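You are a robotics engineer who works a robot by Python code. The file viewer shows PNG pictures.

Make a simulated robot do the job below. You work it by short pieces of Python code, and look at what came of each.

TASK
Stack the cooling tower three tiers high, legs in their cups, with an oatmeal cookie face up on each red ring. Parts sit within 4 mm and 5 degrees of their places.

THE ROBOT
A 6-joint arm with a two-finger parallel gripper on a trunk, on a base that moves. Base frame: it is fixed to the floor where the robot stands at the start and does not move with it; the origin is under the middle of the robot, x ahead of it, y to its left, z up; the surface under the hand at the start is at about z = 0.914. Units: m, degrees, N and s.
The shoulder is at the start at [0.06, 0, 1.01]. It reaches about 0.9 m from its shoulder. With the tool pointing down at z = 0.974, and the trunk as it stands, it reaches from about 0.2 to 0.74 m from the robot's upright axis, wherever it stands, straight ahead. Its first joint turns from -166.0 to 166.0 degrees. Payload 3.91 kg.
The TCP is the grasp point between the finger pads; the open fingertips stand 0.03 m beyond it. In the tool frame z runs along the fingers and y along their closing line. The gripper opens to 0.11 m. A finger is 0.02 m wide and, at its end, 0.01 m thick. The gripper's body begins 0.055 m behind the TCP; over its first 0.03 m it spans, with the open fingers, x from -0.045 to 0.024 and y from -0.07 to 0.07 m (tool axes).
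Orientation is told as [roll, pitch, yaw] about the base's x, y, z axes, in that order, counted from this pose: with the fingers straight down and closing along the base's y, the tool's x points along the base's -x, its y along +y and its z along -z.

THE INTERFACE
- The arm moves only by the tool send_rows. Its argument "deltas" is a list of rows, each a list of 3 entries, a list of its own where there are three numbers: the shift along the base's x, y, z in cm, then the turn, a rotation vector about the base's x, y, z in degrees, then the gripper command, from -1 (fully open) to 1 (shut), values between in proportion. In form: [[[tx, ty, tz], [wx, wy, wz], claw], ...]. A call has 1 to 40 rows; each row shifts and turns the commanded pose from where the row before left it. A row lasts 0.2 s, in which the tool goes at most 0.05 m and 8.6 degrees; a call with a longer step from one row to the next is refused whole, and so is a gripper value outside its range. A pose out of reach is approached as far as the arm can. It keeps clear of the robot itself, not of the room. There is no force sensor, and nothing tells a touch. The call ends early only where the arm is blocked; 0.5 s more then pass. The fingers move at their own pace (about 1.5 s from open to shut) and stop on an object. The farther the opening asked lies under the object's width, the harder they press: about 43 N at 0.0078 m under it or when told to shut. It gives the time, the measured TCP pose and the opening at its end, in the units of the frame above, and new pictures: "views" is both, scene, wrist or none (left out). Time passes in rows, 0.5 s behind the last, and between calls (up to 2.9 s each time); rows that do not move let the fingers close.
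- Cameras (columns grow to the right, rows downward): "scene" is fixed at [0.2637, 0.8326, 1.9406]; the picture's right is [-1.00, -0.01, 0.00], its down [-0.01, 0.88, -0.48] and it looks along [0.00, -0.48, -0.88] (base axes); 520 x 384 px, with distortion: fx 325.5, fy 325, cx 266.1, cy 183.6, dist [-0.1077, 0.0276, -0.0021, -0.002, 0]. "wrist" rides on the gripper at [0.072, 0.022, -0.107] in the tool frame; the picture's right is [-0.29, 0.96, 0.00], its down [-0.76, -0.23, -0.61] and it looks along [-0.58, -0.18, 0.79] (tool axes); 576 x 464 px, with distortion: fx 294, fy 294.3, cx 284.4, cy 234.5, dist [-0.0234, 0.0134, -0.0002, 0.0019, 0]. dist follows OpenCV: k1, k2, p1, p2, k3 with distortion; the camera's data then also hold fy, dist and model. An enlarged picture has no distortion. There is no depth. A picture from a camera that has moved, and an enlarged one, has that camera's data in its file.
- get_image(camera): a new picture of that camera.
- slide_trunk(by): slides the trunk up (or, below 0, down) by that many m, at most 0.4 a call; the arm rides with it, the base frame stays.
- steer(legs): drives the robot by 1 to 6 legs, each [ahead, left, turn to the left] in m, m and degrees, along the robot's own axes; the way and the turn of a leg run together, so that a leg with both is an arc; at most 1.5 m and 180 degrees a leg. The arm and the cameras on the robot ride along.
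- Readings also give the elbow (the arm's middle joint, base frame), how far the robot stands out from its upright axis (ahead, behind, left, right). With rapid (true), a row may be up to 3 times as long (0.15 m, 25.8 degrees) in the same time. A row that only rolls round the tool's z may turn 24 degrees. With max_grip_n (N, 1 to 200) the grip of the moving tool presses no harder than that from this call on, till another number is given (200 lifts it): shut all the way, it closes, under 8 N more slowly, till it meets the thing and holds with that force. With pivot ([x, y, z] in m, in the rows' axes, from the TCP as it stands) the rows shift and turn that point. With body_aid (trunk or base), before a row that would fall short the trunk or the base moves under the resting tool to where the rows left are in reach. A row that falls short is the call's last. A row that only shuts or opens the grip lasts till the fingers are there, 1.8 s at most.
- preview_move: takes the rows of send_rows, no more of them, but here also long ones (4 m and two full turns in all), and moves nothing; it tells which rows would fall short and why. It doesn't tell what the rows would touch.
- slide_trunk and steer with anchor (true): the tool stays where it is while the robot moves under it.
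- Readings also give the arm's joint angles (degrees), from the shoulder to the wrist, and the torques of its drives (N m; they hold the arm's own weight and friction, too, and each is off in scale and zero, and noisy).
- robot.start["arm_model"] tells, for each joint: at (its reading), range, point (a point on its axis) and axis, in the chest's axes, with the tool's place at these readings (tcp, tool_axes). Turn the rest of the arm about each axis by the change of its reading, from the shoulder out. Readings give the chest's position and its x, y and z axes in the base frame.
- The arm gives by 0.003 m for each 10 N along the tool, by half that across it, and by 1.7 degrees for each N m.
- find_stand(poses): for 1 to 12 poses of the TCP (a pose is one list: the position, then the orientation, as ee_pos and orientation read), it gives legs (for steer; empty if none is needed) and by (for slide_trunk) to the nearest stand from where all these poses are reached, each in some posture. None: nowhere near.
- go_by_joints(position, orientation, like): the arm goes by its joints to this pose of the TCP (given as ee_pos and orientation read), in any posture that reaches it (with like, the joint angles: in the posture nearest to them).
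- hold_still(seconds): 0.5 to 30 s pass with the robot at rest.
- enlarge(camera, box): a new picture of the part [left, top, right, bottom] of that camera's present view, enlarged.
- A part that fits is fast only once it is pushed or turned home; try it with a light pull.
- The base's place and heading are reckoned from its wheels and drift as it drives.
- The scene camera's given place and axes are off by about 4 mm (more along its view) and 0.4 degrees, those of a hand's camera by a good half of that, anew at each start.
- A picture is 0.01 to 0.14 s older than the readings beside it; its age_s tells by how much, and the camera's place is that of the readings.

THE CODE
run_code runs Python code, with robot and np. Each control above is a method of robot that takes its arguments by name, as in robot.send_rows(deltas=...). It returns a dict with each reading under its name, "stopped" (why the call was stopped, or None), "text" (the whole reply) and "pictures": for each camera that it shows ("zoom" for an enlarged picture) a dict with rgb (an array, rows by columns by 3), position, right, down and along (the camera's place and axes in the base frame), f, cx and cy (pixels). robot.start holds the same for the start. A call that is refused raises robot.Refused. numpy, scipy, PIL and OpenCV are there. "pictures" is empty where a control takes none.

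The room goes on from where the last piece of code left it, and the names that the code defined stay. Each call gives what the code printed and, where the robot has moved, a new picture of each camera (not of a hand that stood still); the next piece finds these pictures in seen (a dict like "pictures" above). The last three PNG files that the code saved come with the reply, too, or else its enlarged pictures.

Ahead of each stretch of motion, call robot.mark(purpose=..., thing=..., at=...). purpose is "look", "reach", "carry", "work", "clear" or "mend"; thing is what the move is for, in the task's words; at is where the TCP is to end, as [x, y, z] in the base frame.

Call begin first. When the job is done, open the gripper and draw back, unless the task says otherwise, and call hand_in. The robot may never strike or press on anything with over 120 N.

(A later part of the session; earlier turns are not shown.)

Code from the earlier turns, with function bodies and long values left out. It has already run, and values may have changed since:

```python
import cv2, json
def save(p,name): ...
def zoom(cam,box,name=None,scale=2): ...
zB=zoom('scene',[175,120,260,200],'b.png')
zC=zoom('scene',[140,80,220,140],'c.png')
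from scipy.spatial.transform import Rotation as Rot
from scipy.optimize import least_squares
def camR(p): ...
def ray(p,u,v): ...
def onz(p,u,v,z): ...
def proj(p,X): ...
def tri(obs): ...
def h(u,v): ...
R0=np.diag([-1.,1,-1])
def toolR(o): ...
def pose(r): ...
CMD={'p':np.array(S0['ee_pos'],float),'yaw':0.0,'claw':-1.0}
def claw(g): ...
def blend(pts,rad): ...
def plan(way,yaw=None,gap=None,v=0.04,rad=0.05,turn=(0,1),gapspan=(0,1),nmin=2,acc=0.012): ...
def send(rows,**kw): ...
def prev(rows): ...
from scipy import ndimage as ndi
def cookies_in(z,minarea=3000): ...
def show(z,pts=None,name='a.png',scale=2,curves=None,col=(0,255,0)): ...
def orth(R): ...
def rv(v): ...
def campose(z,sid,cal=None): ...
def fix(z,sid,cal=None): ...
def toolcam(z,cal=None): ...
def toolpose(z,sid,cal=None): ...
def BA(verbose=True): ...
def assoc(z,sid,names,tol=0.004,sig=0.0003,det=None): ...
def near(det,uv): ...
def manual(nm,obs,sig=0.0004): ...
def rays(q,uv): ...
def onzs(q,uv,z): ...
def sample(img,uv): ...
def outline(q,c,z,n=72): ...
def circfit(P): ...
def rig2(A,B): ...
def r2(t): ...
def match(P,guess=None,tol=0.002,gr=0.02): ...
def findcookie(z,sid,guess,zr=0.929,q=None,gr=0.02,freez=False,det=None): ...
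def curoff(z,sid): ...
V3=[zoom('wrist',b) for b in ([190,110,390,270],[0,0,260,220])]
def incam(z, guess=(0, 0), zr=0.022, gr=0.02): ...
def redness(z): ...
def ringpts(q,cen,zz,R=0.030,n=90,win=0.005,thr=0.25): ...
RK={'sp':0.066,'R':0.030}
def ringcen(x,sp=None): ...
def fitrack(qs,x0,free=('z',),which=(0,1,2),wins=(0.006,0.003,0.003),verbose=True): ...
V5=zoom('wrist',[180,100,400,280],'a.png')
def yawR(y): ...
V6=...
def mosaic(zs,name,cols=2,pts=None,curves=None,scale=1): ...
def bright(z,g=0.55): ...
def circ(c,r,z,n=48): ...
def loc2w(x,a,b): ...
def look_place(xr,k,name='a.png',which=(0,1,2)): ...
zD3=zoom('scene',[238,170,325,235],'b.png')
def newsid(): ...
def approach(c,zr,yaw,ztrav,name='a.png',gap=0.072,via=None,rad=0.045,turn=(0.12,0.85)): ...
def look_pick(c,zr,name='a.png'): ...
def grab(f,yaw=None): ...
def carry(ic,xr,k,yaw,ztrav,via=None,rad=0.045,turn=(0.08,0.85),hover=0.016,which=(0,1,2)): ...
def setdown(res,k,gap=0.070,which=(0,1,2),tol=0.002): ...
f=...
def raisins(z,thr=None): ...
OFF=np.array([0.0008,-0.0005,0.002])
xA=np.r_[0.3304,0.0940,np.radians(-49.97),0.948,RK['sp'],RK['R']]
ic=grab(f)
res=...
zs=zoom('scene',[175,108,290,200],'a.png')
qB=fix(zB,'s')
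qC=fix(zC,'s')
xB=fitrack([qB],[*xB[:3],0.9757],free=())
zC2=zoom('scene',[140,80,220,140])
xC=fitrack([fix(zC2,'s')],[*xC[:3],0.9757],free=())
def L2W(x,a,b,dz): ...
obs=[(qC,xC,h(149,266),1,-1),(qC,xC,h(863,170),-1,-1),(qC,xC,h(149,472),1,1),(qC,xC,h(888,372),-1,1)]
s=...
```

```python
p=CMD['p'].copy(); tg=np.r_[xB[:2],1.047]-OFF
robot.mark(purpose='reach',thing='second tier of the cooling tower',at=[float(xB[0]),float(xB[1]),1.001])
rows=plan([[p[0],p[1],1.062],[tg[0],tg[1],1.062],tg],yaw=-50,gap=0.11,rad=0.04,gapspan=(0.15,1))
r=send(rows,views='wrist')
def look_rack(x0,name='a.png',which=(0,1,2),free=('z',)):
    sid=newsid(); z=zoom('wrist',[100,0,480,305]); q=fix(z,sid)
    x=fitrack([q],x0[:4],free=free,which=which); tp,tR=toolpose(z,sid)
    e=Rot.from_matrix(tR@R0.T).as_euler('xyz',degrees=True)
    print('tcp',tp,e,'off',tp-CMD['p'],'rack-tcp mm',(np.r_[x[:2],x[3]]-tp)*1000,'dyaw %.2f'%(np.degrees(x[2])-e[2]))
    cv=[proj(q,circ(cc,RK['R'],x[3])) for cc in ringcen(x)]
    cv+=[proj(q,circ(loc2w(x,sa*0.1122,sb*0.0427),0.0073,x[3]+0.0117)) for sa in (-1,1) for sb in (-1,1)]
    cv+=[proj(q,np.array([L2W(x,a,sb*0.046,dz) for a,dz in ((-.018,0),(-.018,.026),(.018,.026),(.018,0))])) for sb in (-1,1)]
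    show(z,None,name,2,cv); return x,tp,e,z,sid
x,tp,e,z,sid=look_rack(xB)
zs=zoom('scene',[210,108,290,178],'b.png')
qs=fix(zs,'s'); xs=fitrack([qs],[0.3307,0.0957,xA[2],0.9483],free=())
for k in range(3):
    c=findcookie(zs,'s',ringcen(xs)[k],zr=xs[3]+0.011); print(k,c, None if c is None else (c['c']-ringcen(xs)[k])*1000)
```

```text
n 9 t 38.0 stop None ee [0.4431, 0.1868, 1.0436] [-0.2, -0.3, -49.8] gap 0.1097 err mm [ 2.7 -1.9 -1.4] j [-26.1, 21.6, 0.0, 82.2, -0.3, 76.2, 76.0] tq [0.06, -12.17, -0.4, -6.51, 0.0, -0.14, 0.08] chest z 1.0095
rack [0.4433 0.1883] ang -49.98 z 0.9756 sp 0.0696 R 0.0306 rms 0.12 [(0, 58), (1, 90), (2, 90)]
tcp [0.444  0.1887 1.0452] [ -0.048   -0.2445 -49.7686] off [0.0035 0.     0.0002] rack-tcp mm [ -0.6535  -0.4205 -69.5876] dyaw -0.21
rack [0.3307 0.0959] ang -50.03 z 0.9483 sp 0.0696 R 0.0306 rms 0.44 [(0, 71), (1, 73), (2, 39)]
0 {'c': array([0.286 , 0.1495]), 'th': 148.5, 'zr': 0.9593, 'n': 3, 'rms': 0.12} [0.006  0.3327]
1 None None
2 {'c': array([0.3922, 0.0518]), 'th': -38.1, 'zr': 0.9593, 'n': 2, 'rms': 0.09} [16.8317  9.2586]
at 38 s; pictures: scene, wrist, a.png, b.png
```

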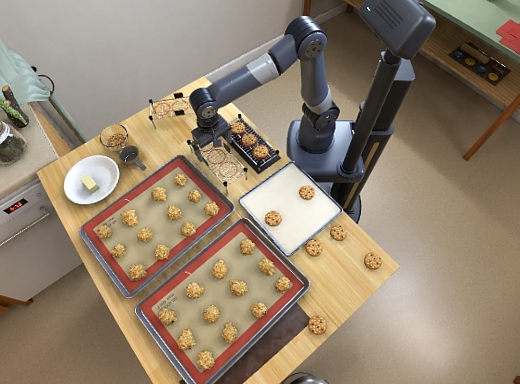

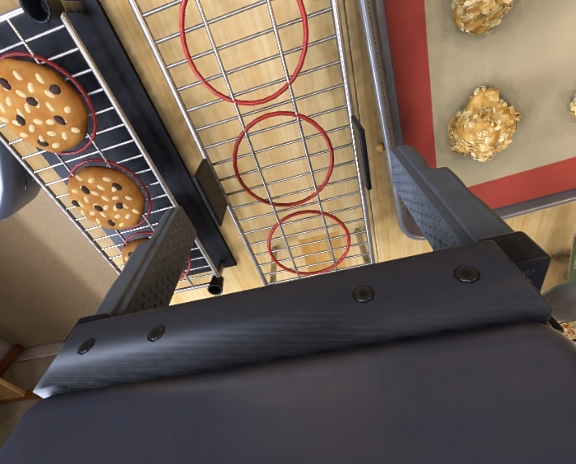

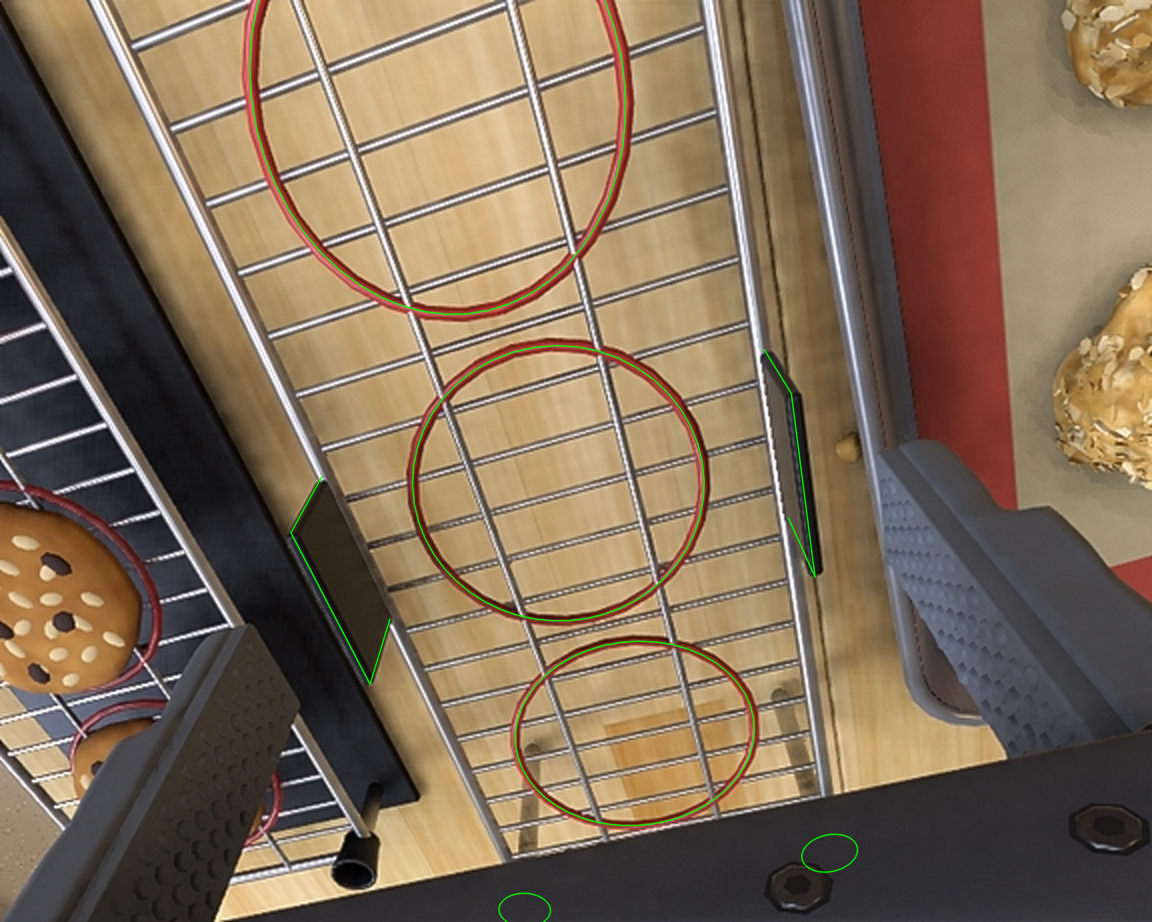

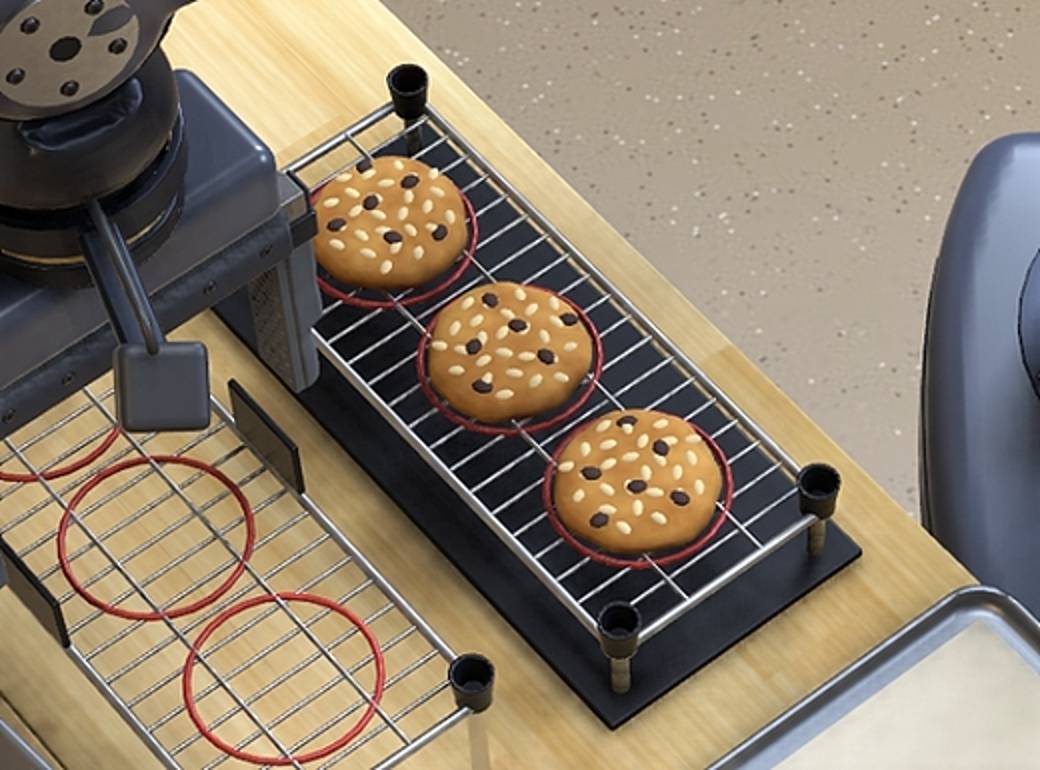

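```python
def raisins_s(z):
    im=cv2.GaussianBlur(z['rgb'],(0,0),0.7).astype(float); R,G,B=im[...,0],im[...,1],im[...,2]
    m=(R<105)&((R-B)<45)&(R>B-8)
    m=ndi.binary_opening(m,iterations=1)
    lab,n=ndi.label(m); out=[]
    for i,sl in enumerate(ndi.find_objects(lab)):
        mm=ndi.binary_fill_holes(lab[sl]==i+1); a=mm.sum()
        if a<15 or a>400: continue
        yy,xx=np.nonzero(mm); C=np.cov(np.c_[xx,yy].T); ev=np.linalg.eigvalsh(C)
        if ev[0]<=0 or ev[1]/ev[0]>5 or a/(4*np.pi*np.sqrt(ev[0]*ev[1]))<0.9: continue
        out.append((xx.mean()+sl[1].start,yy.mean()+sl[0].start,a))
    return np.array(out).reshape(-1,3)
good=True
for k in range(3):
    c=findcookie(zs,'s',ringcen(xs)[k],zr=xs[3]+0.011,det=raisins_s(zs)); e_=(c['c']-ringcen(xs)[k])*1000; print(k,c,e_); good&=np.linalg.norm(e_)<3
if good:
    g=CMD['p']+np.r_[x[:2],x[3]+0.025]-tp
    rows=plan([g+[0,0,0.025],g],yaw=CMD['yaw']-0.2,rad=0.01,acc=0.007)
    r=send(rows,views='wrist')
    x,tp,e,z,sid=look_rack(x)
```

```text
0 {'c': array([0.2861, 0.1498]), 'th': 148.5, 'zr': 0.9593, 'n': 5, 'rms': 0.1} [0.106  0.6327]
1 {'c': array([0.3311, 0.0965]), 'th': -64.0, 'zr': 0.9593, 'n': 6, 'rms': 0.11} [0.4189 0.6457]
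2 {'c': array([0.3747, 0.0415]), 'th': 23.7, 'zr': 0.9593, 'n': 6, 'rms': 0.14} [-0.6683 -1.0414]
n 5 t 39.4 stop None ee [0.4404, 0.1871, 1.0026] [-0.1, -0.3, -50.3] gap 0.1097 err mm [ 0.6 -1.2  2.2] j [-26.3, 23.8, 0.0, 86.9, -0.3, 69.3, 76.8] tq [0.49, -11.86, -0.19, -6.8, 0.01, -0.09, 0.09] chest z 1.0095
rack [0.4432 0.1866] ang -49.98 z 0.9759 sp 0.0696 R 0.0306 rms 0.13 [(0, 57), (1, 90), (2, 35)]
tcp [0.4414 0.1875 1.004 ] [ -0.1009  -0.3445 -50.2571] off [ 0.0017 -0.0007  0.0036] rack-tcp mm [  1.7949  -0.9593 -28.0705] dyaw 0.28
at 39 s; pictures: scene, wrist, a.png
```

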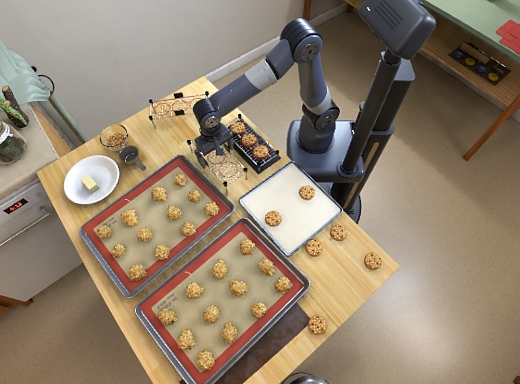

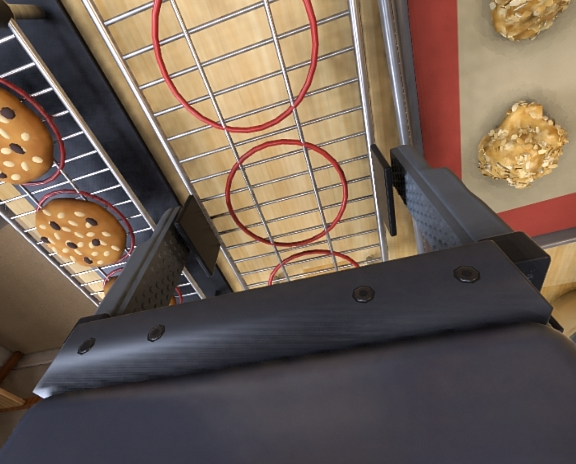

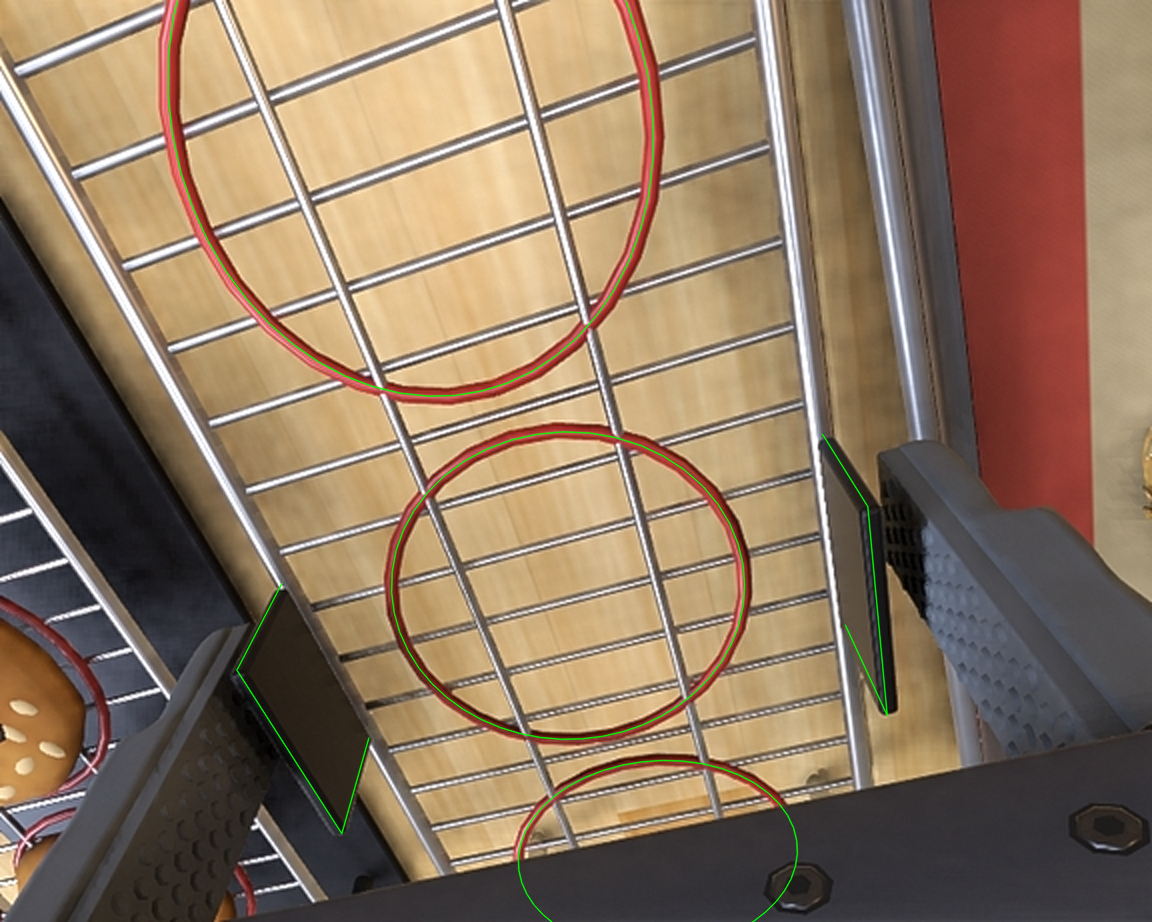

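```python
def rack6(qs,x0,which=(0,1,2),wins=(0.004,0.003,0.003),tiltsig=None):
    # x = cx,cy,yaw,z,roll(about long axis),pitch
    x=np.r_[x0[:4],0,0]
    def frame(y): return np.array([y[0],y[1],y[3]]),Rot.from_euler('xyz',[y[4],y[5],y[2]]).as_matrix()
    def local(q,y):
        t,R=frame(y); p={k:v for k,v in q.items() if k!='_R'}
        p.update(position=R.T@(q['position']-t),right=R.T@q['right'],down=R.T@q['down'],along=R.T@q['along']); return p
    for win in wins:
        data=[(q,k,ringpts(local(q,x),[(k-1)*RK['sp'],0],0,RK['R'],win=win,n=180)) for q in qs for k in which]; data=[d for d in data if len(d[2])>8]
        def f(y):
            res=[np.linalg.norm(onzs(local(q,y),uv,0)[:,:2]-[(k-1)*RK['sp'],0],axis=1)-RK['R'] for q,k,uv in data]
            return np.r_[np.concatenate(res),y[4:]*(1e-4 if tiltsig is None else tiltsig)]
        s=least_squares(f,x,loss='soft_l1',f_scale=0.0003,x_scale=[1e-3,1e-3,.01,1e-3,.01,.01]); x=s.x
    print('rack6',np.round(x[[0,1,3]],4),'yaw %.2f roll %.2f pitch %.2f rms %.2f'%(*np.degrees(x[[2,4,5]]),np.std(s.fun)*1000),[(k,len(u)) for _,k,u in data])
    return x,frame(x)
def handcam(z):
    q=toolcam(z); F=R0
    q.update(position=F@q['position'],right=F@q['right'],down=F@q['down'],along=F@q['along']); return q
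rack6([fix(z,sid)],x); rack6([handcam(z)],[0.002,0,0,-0.028])
r=send([[[0,0,0],[0,0,0],1.0]],max_grip_n=25,views='wrist')
zh=zoom('wrist',[100,0,480,305],'a.png',1.5)
xh,_=rack6([handcam(zh)],[0.002,0,0,-0.028])
```

```text
rack6 [0.4432 0.1865 0.9758] yaw -49.97 roll -0.22 pitch -0.17 rms 0.13 [(0, 116), (1, 180), (2, 69)]
rack6 [ 0.0018  0.0008 -0.0282] yaw 0.29 roll -0.12 pitch 0.17 rms 0.13 [(0, 116), (1, 180), (2, 69)]
n 1 t 40.6 stop None ee [0.4403, 0.1871, 1.0025] [0.0, -0.1, -50.3] gap 0.0958 err mm [ 0.5 -1.2  2.1] j [-26.2, 23.8, 0.0, 87.0, 0.0, 69.1, 76.5] tq [-0.28, -11.33, -0.33, -5.97, -0.03, 0.25, 0.15] chest z 1.0096
rack6 [ 0.0021 -0.0001 -0.0281] yaw 0.29 roll -0.27 pitch -0.14 rms 0.13 [(0, 119), (1, 180), (2, 70)]
at 41 s; pictures: scene, wrist, a.png
```

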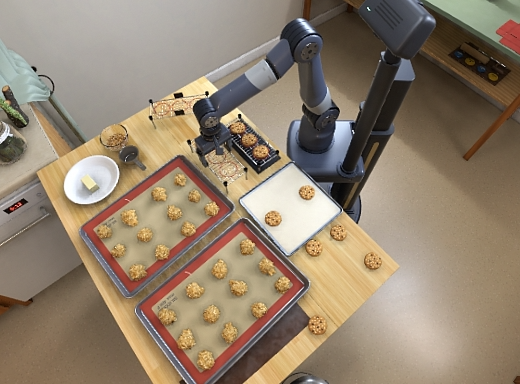

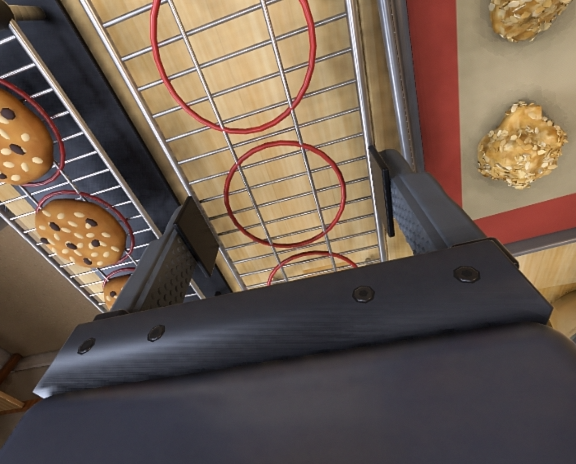

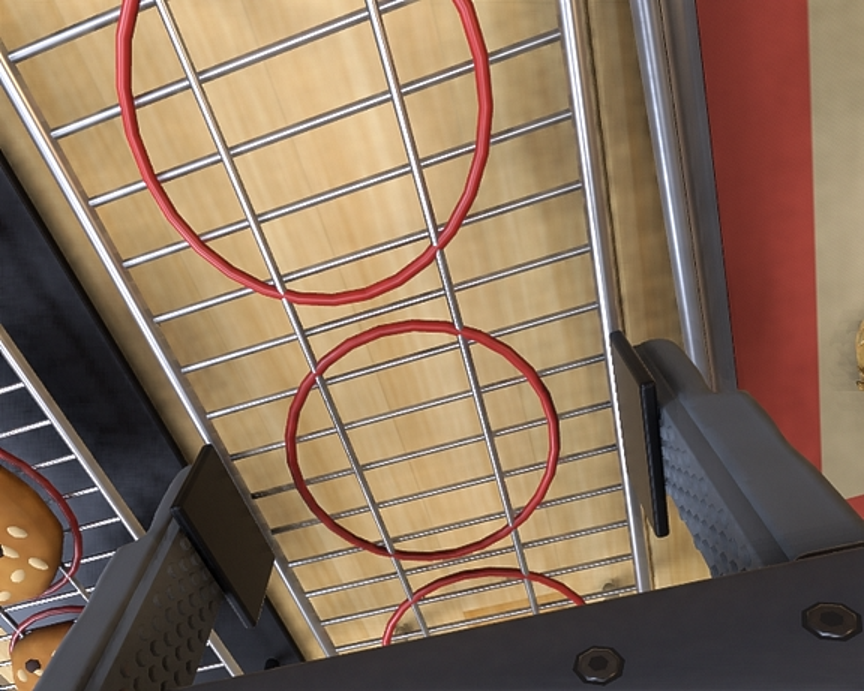

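```python
p=CMD['p'].copy(); xA=np.r_[0.3310,0.0950,np.radians(-49.97),0.948,RK['sp'],RK['R']]
tg=np.r_[xA[:2]-yawR(-50.2)@xh[:2],0.9597+0.008+0.061+0.028]-OFF
robot.mark(purpose='carry',thing='second tier of the cooling tower',at=[float(tg[0]),float(tg[1]),1.037])
rows=plan([[p[0],p[1],1.076],[tg[0],tg[1],1.076],tg],rad=0.03,v=0.03,acc=0.008)
r=send(rows,views='wrist')
sid=newsid(); zh=zoom('wrist',[100,0,480,305],'a.png',2)
xh,_=rack6([handcam(zh)],xh); xw,_=rack6([fix(zh,sid)],[*xA[:3],1.029])
zs=zoom('scene',[208,100,292,180],'b.png')
```

```text
n 11 t 43.2 stop None ee [0.3285, 0.0976, 1.0543] [0.0, -0.1, -50.3] gap 0.0958 err mm [-0.5  0.4 -0.4] j [-19.7, -0.4, 0.0, 105.0, 0.0, 75.4, 70.0] tq [0.4, -4.92, -0.32, -7.33, -0.02, -0.14, 0.05] chest z 1.0095
rack6 [ 0.0022 -0.0002 -0.0281] yaw 0.36 roll -0.28 pitch -0.27 rms 0.18 [(0, 103), (1, 164), (2, 67)]
rack6 [0.3303 0.0947 1.0288] yaw -49.82 roll -0.26 pitch -0.31 rms 0.18 [(0, 103), (1, 164), (2, 67)]
at 43 s; pictures: scene, wrist, a.png, b.png
```

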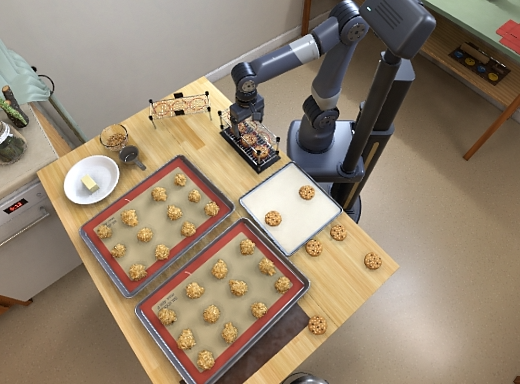

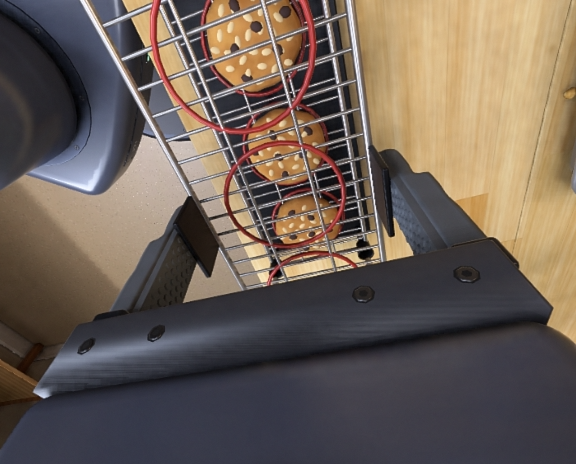

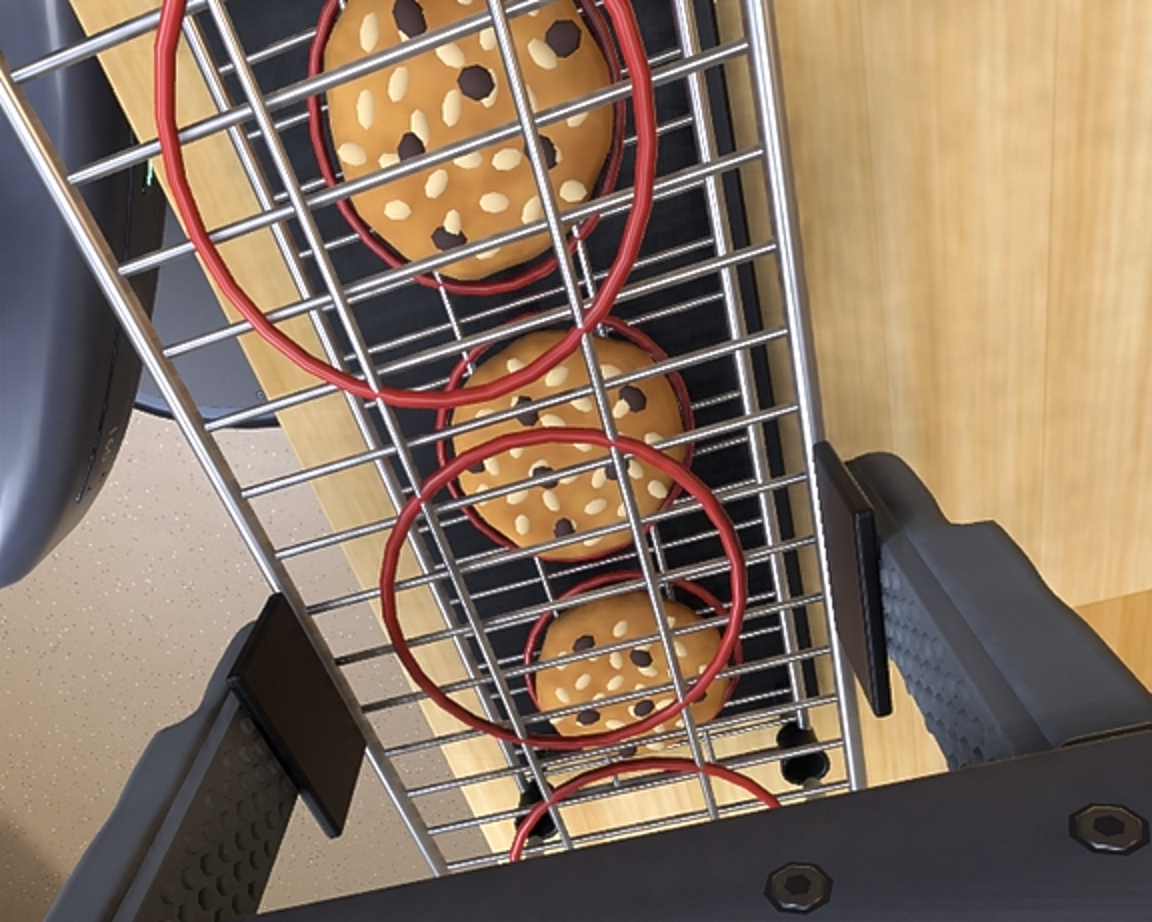

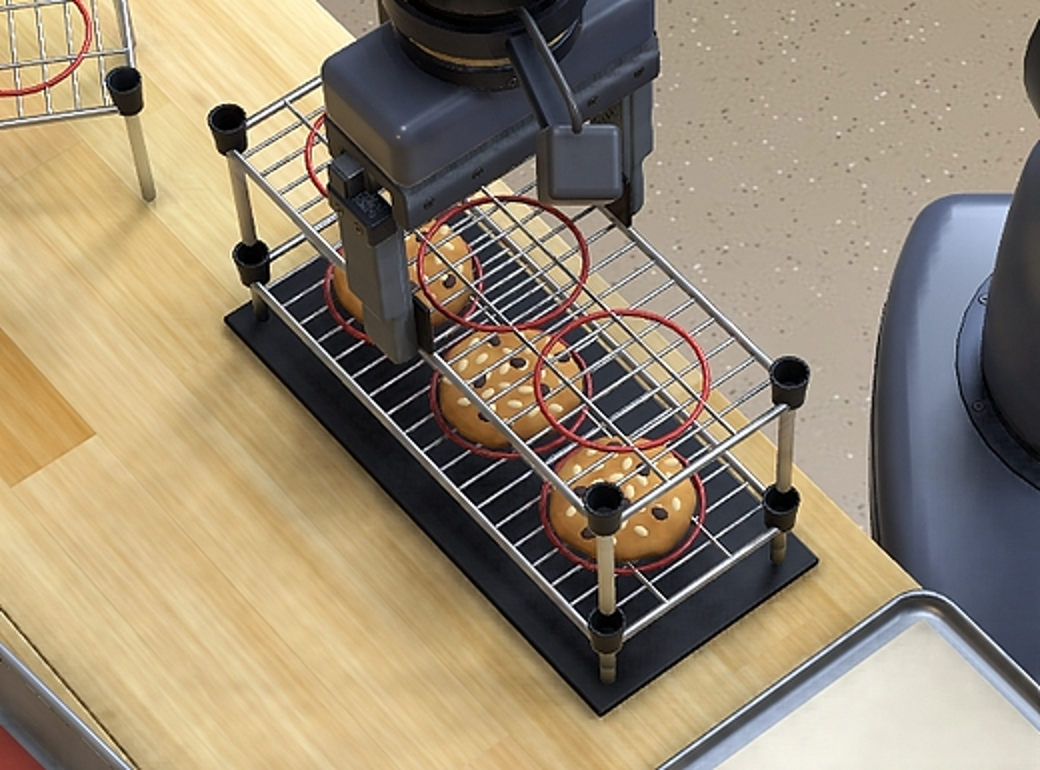

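```python
def feet(xu,xl,L=0.061):
    Ru=Rot.from_euler('xyz',[xu[4],xu[5],xu[2]]).as_matrix(); Rl=Rot.from_euler('xyz',[xl[4],xl[5],xl[2]]).as_matrix(); out=[]
    for sa in (-1,1):
        for sb in (-1,1):
            out.append(xu[[0,1,3]]+Ru@[sa*.1122,sb*.0427,-L]-xl[[0,1,3]]-Rl@[sa*.1122,sb*.0427,0.0117])
    out=np.array(out); print('foot - cup mouth mm\n',np.round(out*1000,1)); return out
q=fix(zh,sid)
xl,_=rack6([q],xA); feet(xw,xl)
xl2,_=rack6([q],xA,tiltsig=10); feet(xw,xl2)
qs=fix(zs,'s'); xus=fitrack([qs],xw[:4],free=()); xus=fitrack([qs],xw[:4],free=('z',))
xls=fitrack([qs],[0.3307,0.0957,xA[2],0.9483],free=())
cv=[proj(q,circ(cc,RK['R'],xl2[3])) for cc in ringcen(xl2)]+[proj(q,circ(loc2w(xl2,sa*0.1122,sb*0.0427),0.0073,xl2[3]+0.0117)) for sa in (-1,1) for sb in (-1,1)]
show(zh,None,'a.png',2,cv)
z1=zoom('scene',[245,140,290,175],'b.png')
```

```text
rack6 [0.3308 0.0939 0.95  ] yaw -49.95 roll -0.59 pitch -0.32 rms 0.37 [(0, 95), (1, 115), (2, 80)]
foot - cup mouth mm
 [[-0.7  0.   5.9]
 [-0.8  0.2  6.4]
 [-0.3  0.4  5.8]
 [-0.4  0.5  6.3]]
rack6 [0.3308 0.0939 0.9503] yaw -49.98 roll -0.00 pitch -0.00 rms 0.39 [(0, 94), (1, 116), (2, 78)]
foot - cup mouth mm
 [[-0.7  0.   5.4]
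 [-0.8  0.2  5. ]
 [-0.2  0.5  6.6]
 [-0.3  0.6  6.2]]
rack [0.3301 0.0969] ang -49.95 z 1.0288 sp 0.0696 R 0.0306 rms 0.20 [(0, 84), (1, 83), (2, 20)]
rack [0.3302 0.0963] ang -49.92 z 1.0280 sp 0.0696 R 0.0306 rms 0.20 [(0, 84), (1, 84), (2, 21)]
rack [0.3308 0.0958] ang -50.00 z 0.9483 sp 0.0696 R 0.0306 rms 0.43 [(0, 56), (1, 53), (2, 31)]
at 43 s; pictures: a.png, b.png
```

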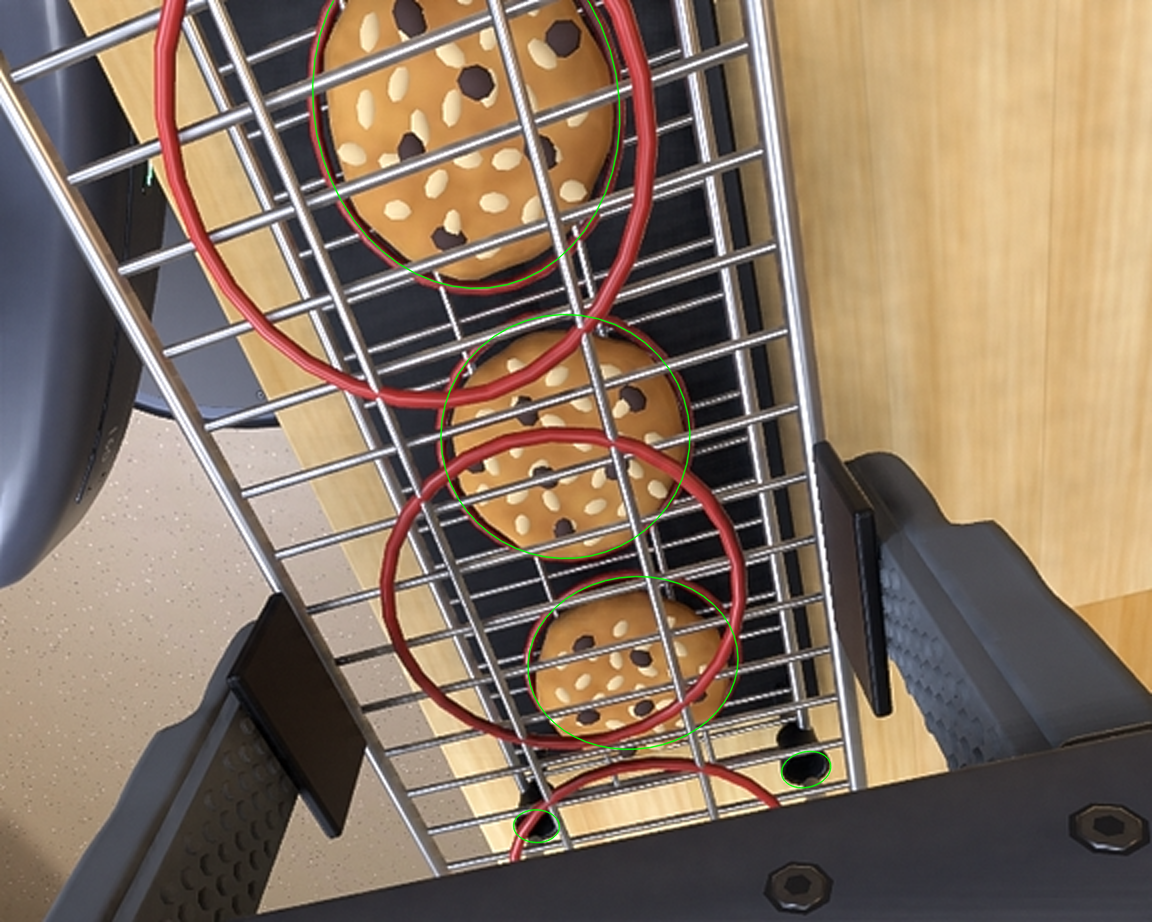

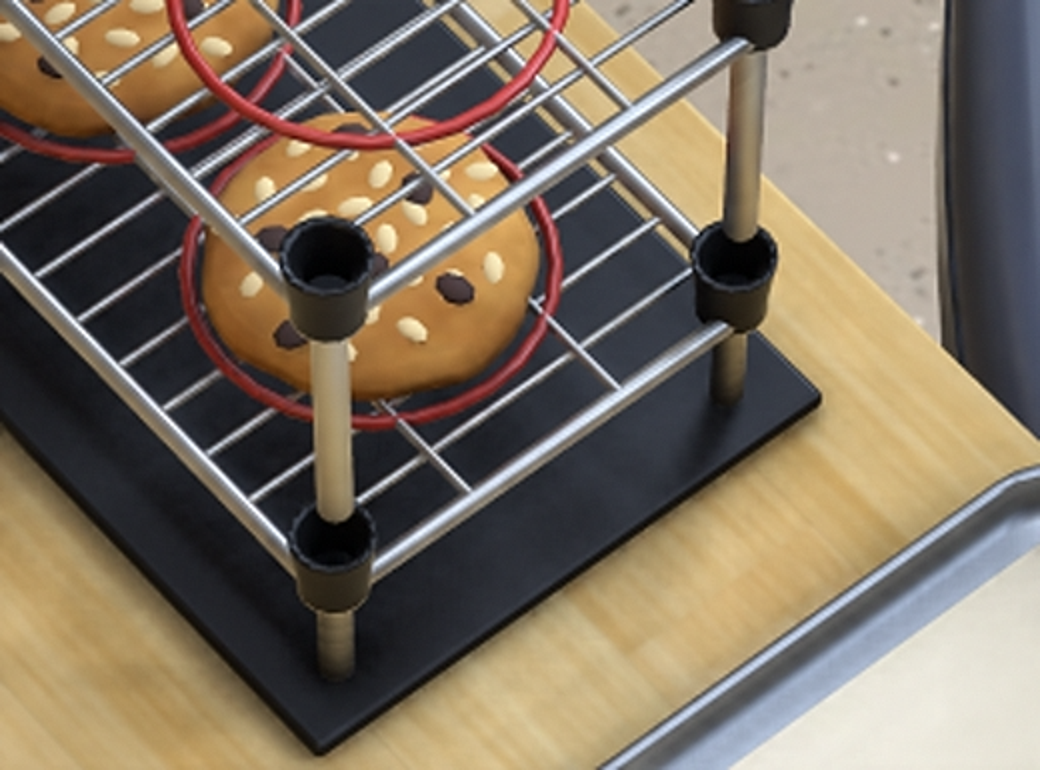

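```python
g=CMD['p']+[0.0005,-0.0004,-0.0155]
r=send(plan([g+[0,0,0.010],g],yaw=CMD['yaw']-0.1,rad=0.003,acc=0.004,v=0.006),views='wrist')
def look_stack(xlow,zup,box=[208,100,292,180],box2=[245,140,290,175]):
    sid=newsid(); zh=zoom('wrist',[100,0,480,305]); q=fix(zh,sid)
    tp,tR=toolpose(zh,sid); print('tcp',tp,'off',tp-CMD['p'])
    print('in hand'); h_,_=rack6([handcam(zh)],[xh[0],xh[1],xh[2],zup-tp[2]],wins=(0.006,0.004,0.003))
    xw,_=rack6([q],[*xlow[:3],tp[2]+h_[3]]); xl,_=rack6([q],xlow); feet(xw,xl)
    zs=zoom('scene',box,'a.png'); qs=fix(zs,'s'); xus=fitrack([qs],xw[:4],free=('z',)); xls=fitrack([qs],[xlow[0],xlow[1]+.001,xlow[2],xlow[3]],free=())
    zoom('scene',box2,'b.png')
    return xw,xl,h_
xw,xl,h_=look_stack(xA,1.013)
```

```text
n 4 t 44.2 stop None ee [0.3299, 0.0947, 1.0401] [-0.1, 0.1, -50.3] gap 0.0958 err mm [ 0.4 -2.1  0.9] j [-19.0, 0.8, 0.0, 106.6, 0.2, 72.7, 69.3] tq [0.4, -5.52, -0.42, -7.51, -0.4, -0.4, 0.16] chest z 1.0095
tcp [0.3308 0.0954 1.0417] off [ 0.0014 -0.0014  0.0025]
in hand
rack6 [ 0.0022 -0.0002 -0.0282] yaw 0.36 roll -0.33 pitch -0.32 rms 0.19 [(0, 100), (1, 166), (2, 67)]
rack6 [0.332  0.0936 1.0135] yaw -49.89 roll -0.34 pitch -0.10 rms 0.19 [(0, 100), (1, 166), (2, 67)]
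rack6 [0.331  0.0948 0.9498] yaw -50.09 roll -0.99 pitch 0.04 rms 0.34 [(0, 88), (1, 110), (2, 83)]
foot - cup mouth mm
 [[ 0.4 -2.  -9.7]
 [ 0.2 -1.7 -8.7]
 [ 1.  -1.5 -9.1]
 [ 0.8 -1.2 -8.2]]
rack [0.3319 0.0937] ang -49.88 z 1.0120 sp 0.0696 R 0.0306 rms 0.19 [(0, 82), (1, 82), (2, 19)]
rack [0.3309 0.0955] ang -50.03 z 0.9480 sp 0.0696 R 0.0306 rms 0.42 [(0, 54), (1, 35), (2, 29)]
at 44 s; pictures: scene, wrist, a.png, b.png
```

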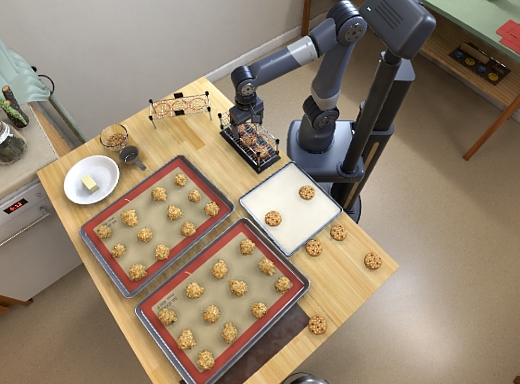

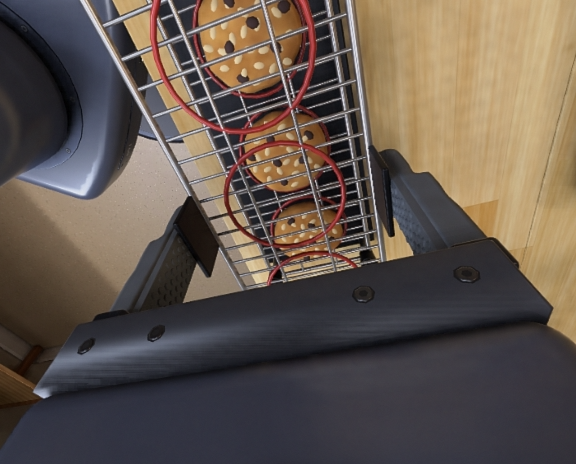

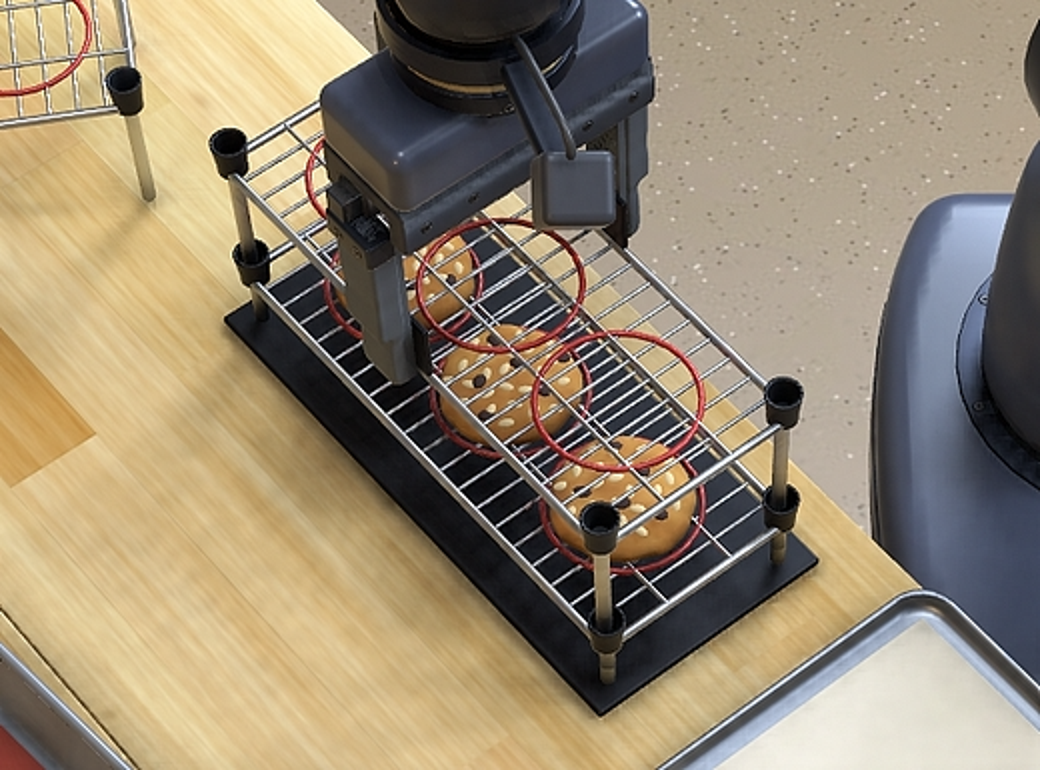

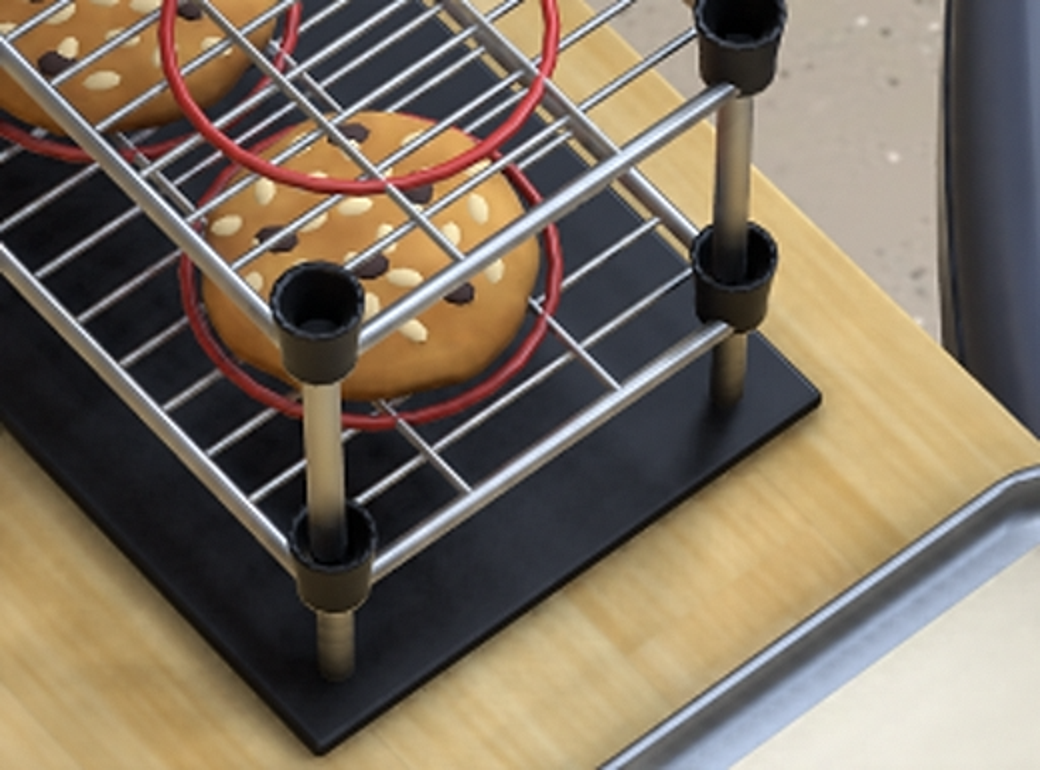

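```python
r=send([[[-0.04,0.08,-0.2],[0,0,-0.05],1.0],[[-0.02,0.03,-0.2],[0,0,0],1.0],[[0,0,-0.1],[0,0,0],1.0]],views='wrist')
xw,xl,h_=look_stack(xA,1.009)
```

```text
n 3 t 45.0 stop None ee [0.3308, 0.0956, 1.0349] [0.0, 0.0, -50.2] gap 0.0958 err mm [ 1.9 -2.3  0.7] j [-19.4, 1.0, 0.0, 107.1, 0.0, 71.9, 69.7] tq [1.04, -5.25, -0.18, -6.54, -0.13, -0.3, 0.04] chest z 1.0096
tcp [0.3308 0.096  1.0382] off [ 0.002  -0.0019  0.004 ]
in hand
rack6 [ 0.0022 -0.0002 -0.0282] yaw 0.35 roll -0.32 pitch -0.28 rms 0.19 [(0, 97), (1, 170), (2, 69)]
rack6 [0.3322 0.0942 1.01  ] yaw -49.91 roll -0.14 pitch -0.33 rms 0.19 [(0, 97), (1, 170), (2, 69)]
rack6 [0.3312 0.0942 0.9496] yaw -50.07 roll -0.42 pitch -0.01 rms 0.34 [(0, 90), (1, 122), (2, 78)]
foot - cup mouth mm
 [[  0.8  -0.7 -13.2]
 [  0.7  -0.6 -12.8]
 [  1.3  -0.3 -11.9]
 [  1.2  -0.1 -11.5]]
rack [0.3318 0.0959] ang -49.98 z 1.0097 sp 0.0696 R 0.0306 rms 0.21 [(0, 81), (1, 84), (2, 19)]
rack [0.3308 0.0956] ang -50.02 z 0.9480 sp 0.0696 R 0.0306 rms 0.48 [(0, 54), (1, 45), (2, 32)]
at 45 s; pictures: scene, wrist, a.png, b.png
```

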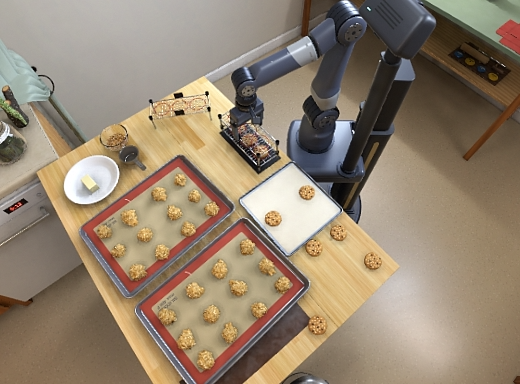

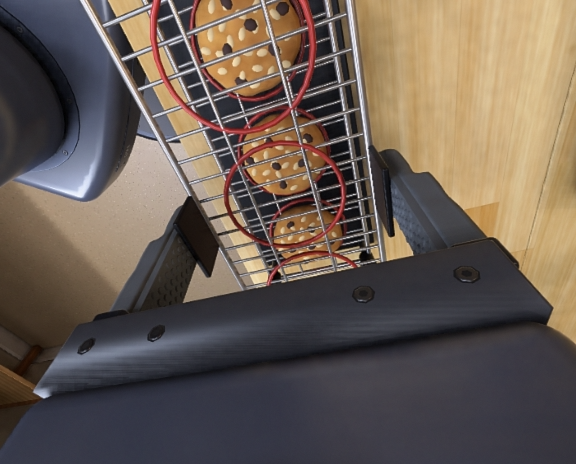

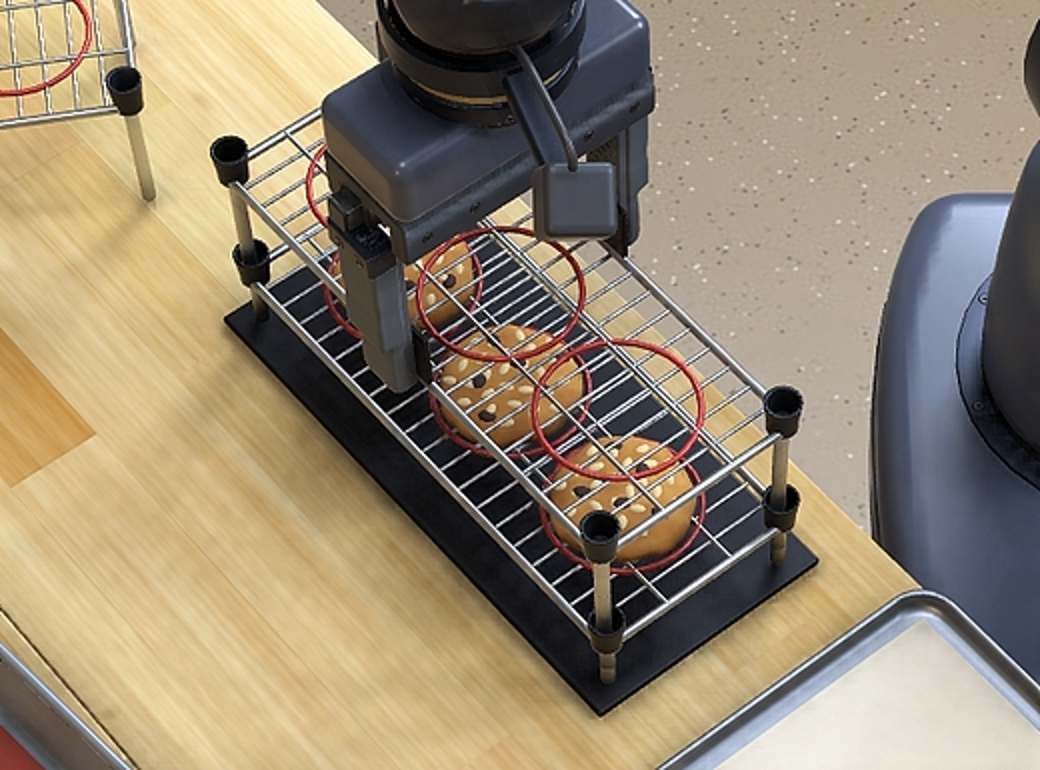

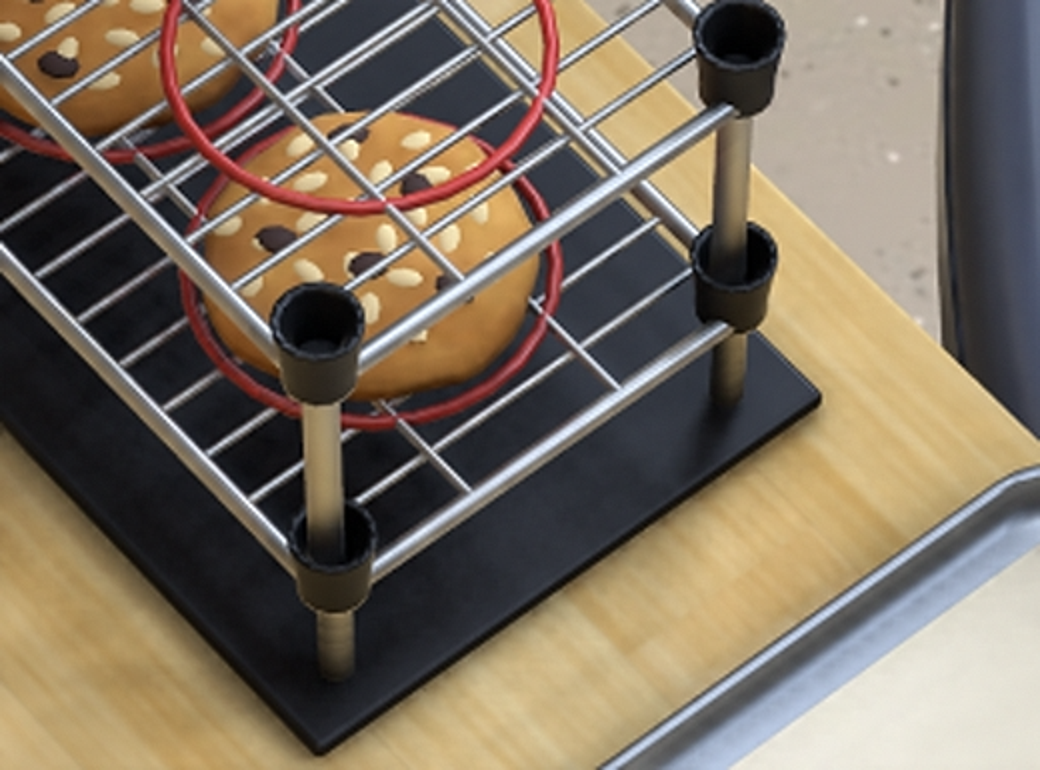

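```python
robot.mark(purpose='work',thing='second tier of the cooling tower',at=[0.331,0.095,1.035])
r=send([[[0,0,-0.15],[0,0,0],1.0],[[0,0,-0.1],[0,0,0],1.0]],views='wrist')
xw,xl,h_=look_stack(xA,1.009)
```

```text
n 2 t 45.6 stop None ee [0.3307, 0.0954, 1.0349] [0.0, 0.0, -50.2] gap 0.0958 err mm [ 1.8 -2.5  3.2] j [-19.3, 1.0, 0.0, 107.1, 0.0, 71.8, 69.7] tq [0.64, -3.35, -0.17, -5.08, -0.28, -0.31, 0.06] chest z 1.0097
tcp [0.3307 0.0958 1.0381] off [ 0.0018 -0.0021  0.0064]
in hand
rack6 [ 0.0022 -0.0002 -0.0282] yaw 0.36 roll -0.32 pitch -0.28 rms 0.19 [(0, 98), (1, 168), (2, 69)]
rack6 [0.332  0.094  1.0099] yaw -49.91 roll -0.13 pitch -0.34 rms 0.19 [(0, 99), (1, 168), (2, 69)]
rack6 [0.3311 0.0943 0.9496] yaw -50.08 roll -0.59 pitch -0.02 rms 0.35 [(0, 92), (1, 123), (2, 84)]
foot - cup mouth mm
 [[  0.8  -1.1 -13.4]
 [  0.6  -0.9 -12.7]
 [  1.3  -0.6 -12.1]
 [  1.2  -0.4 -11.4]]
rack [0.3318 0.095 ] ang -49.93 z 1.0089 sp 0.0696 R 0.0306 rms 0.22 [(0, 79), (1, 83), (2, 21)]
rack [0.3308 0.0956] ang -50.02 z 0.9480 sp 0.0696 R 0.0306 rms 0.49 [(0, 58), (1, 49), (2, 31)]
at 46 s; pictures: scene, wrist, a.png, b.png
```

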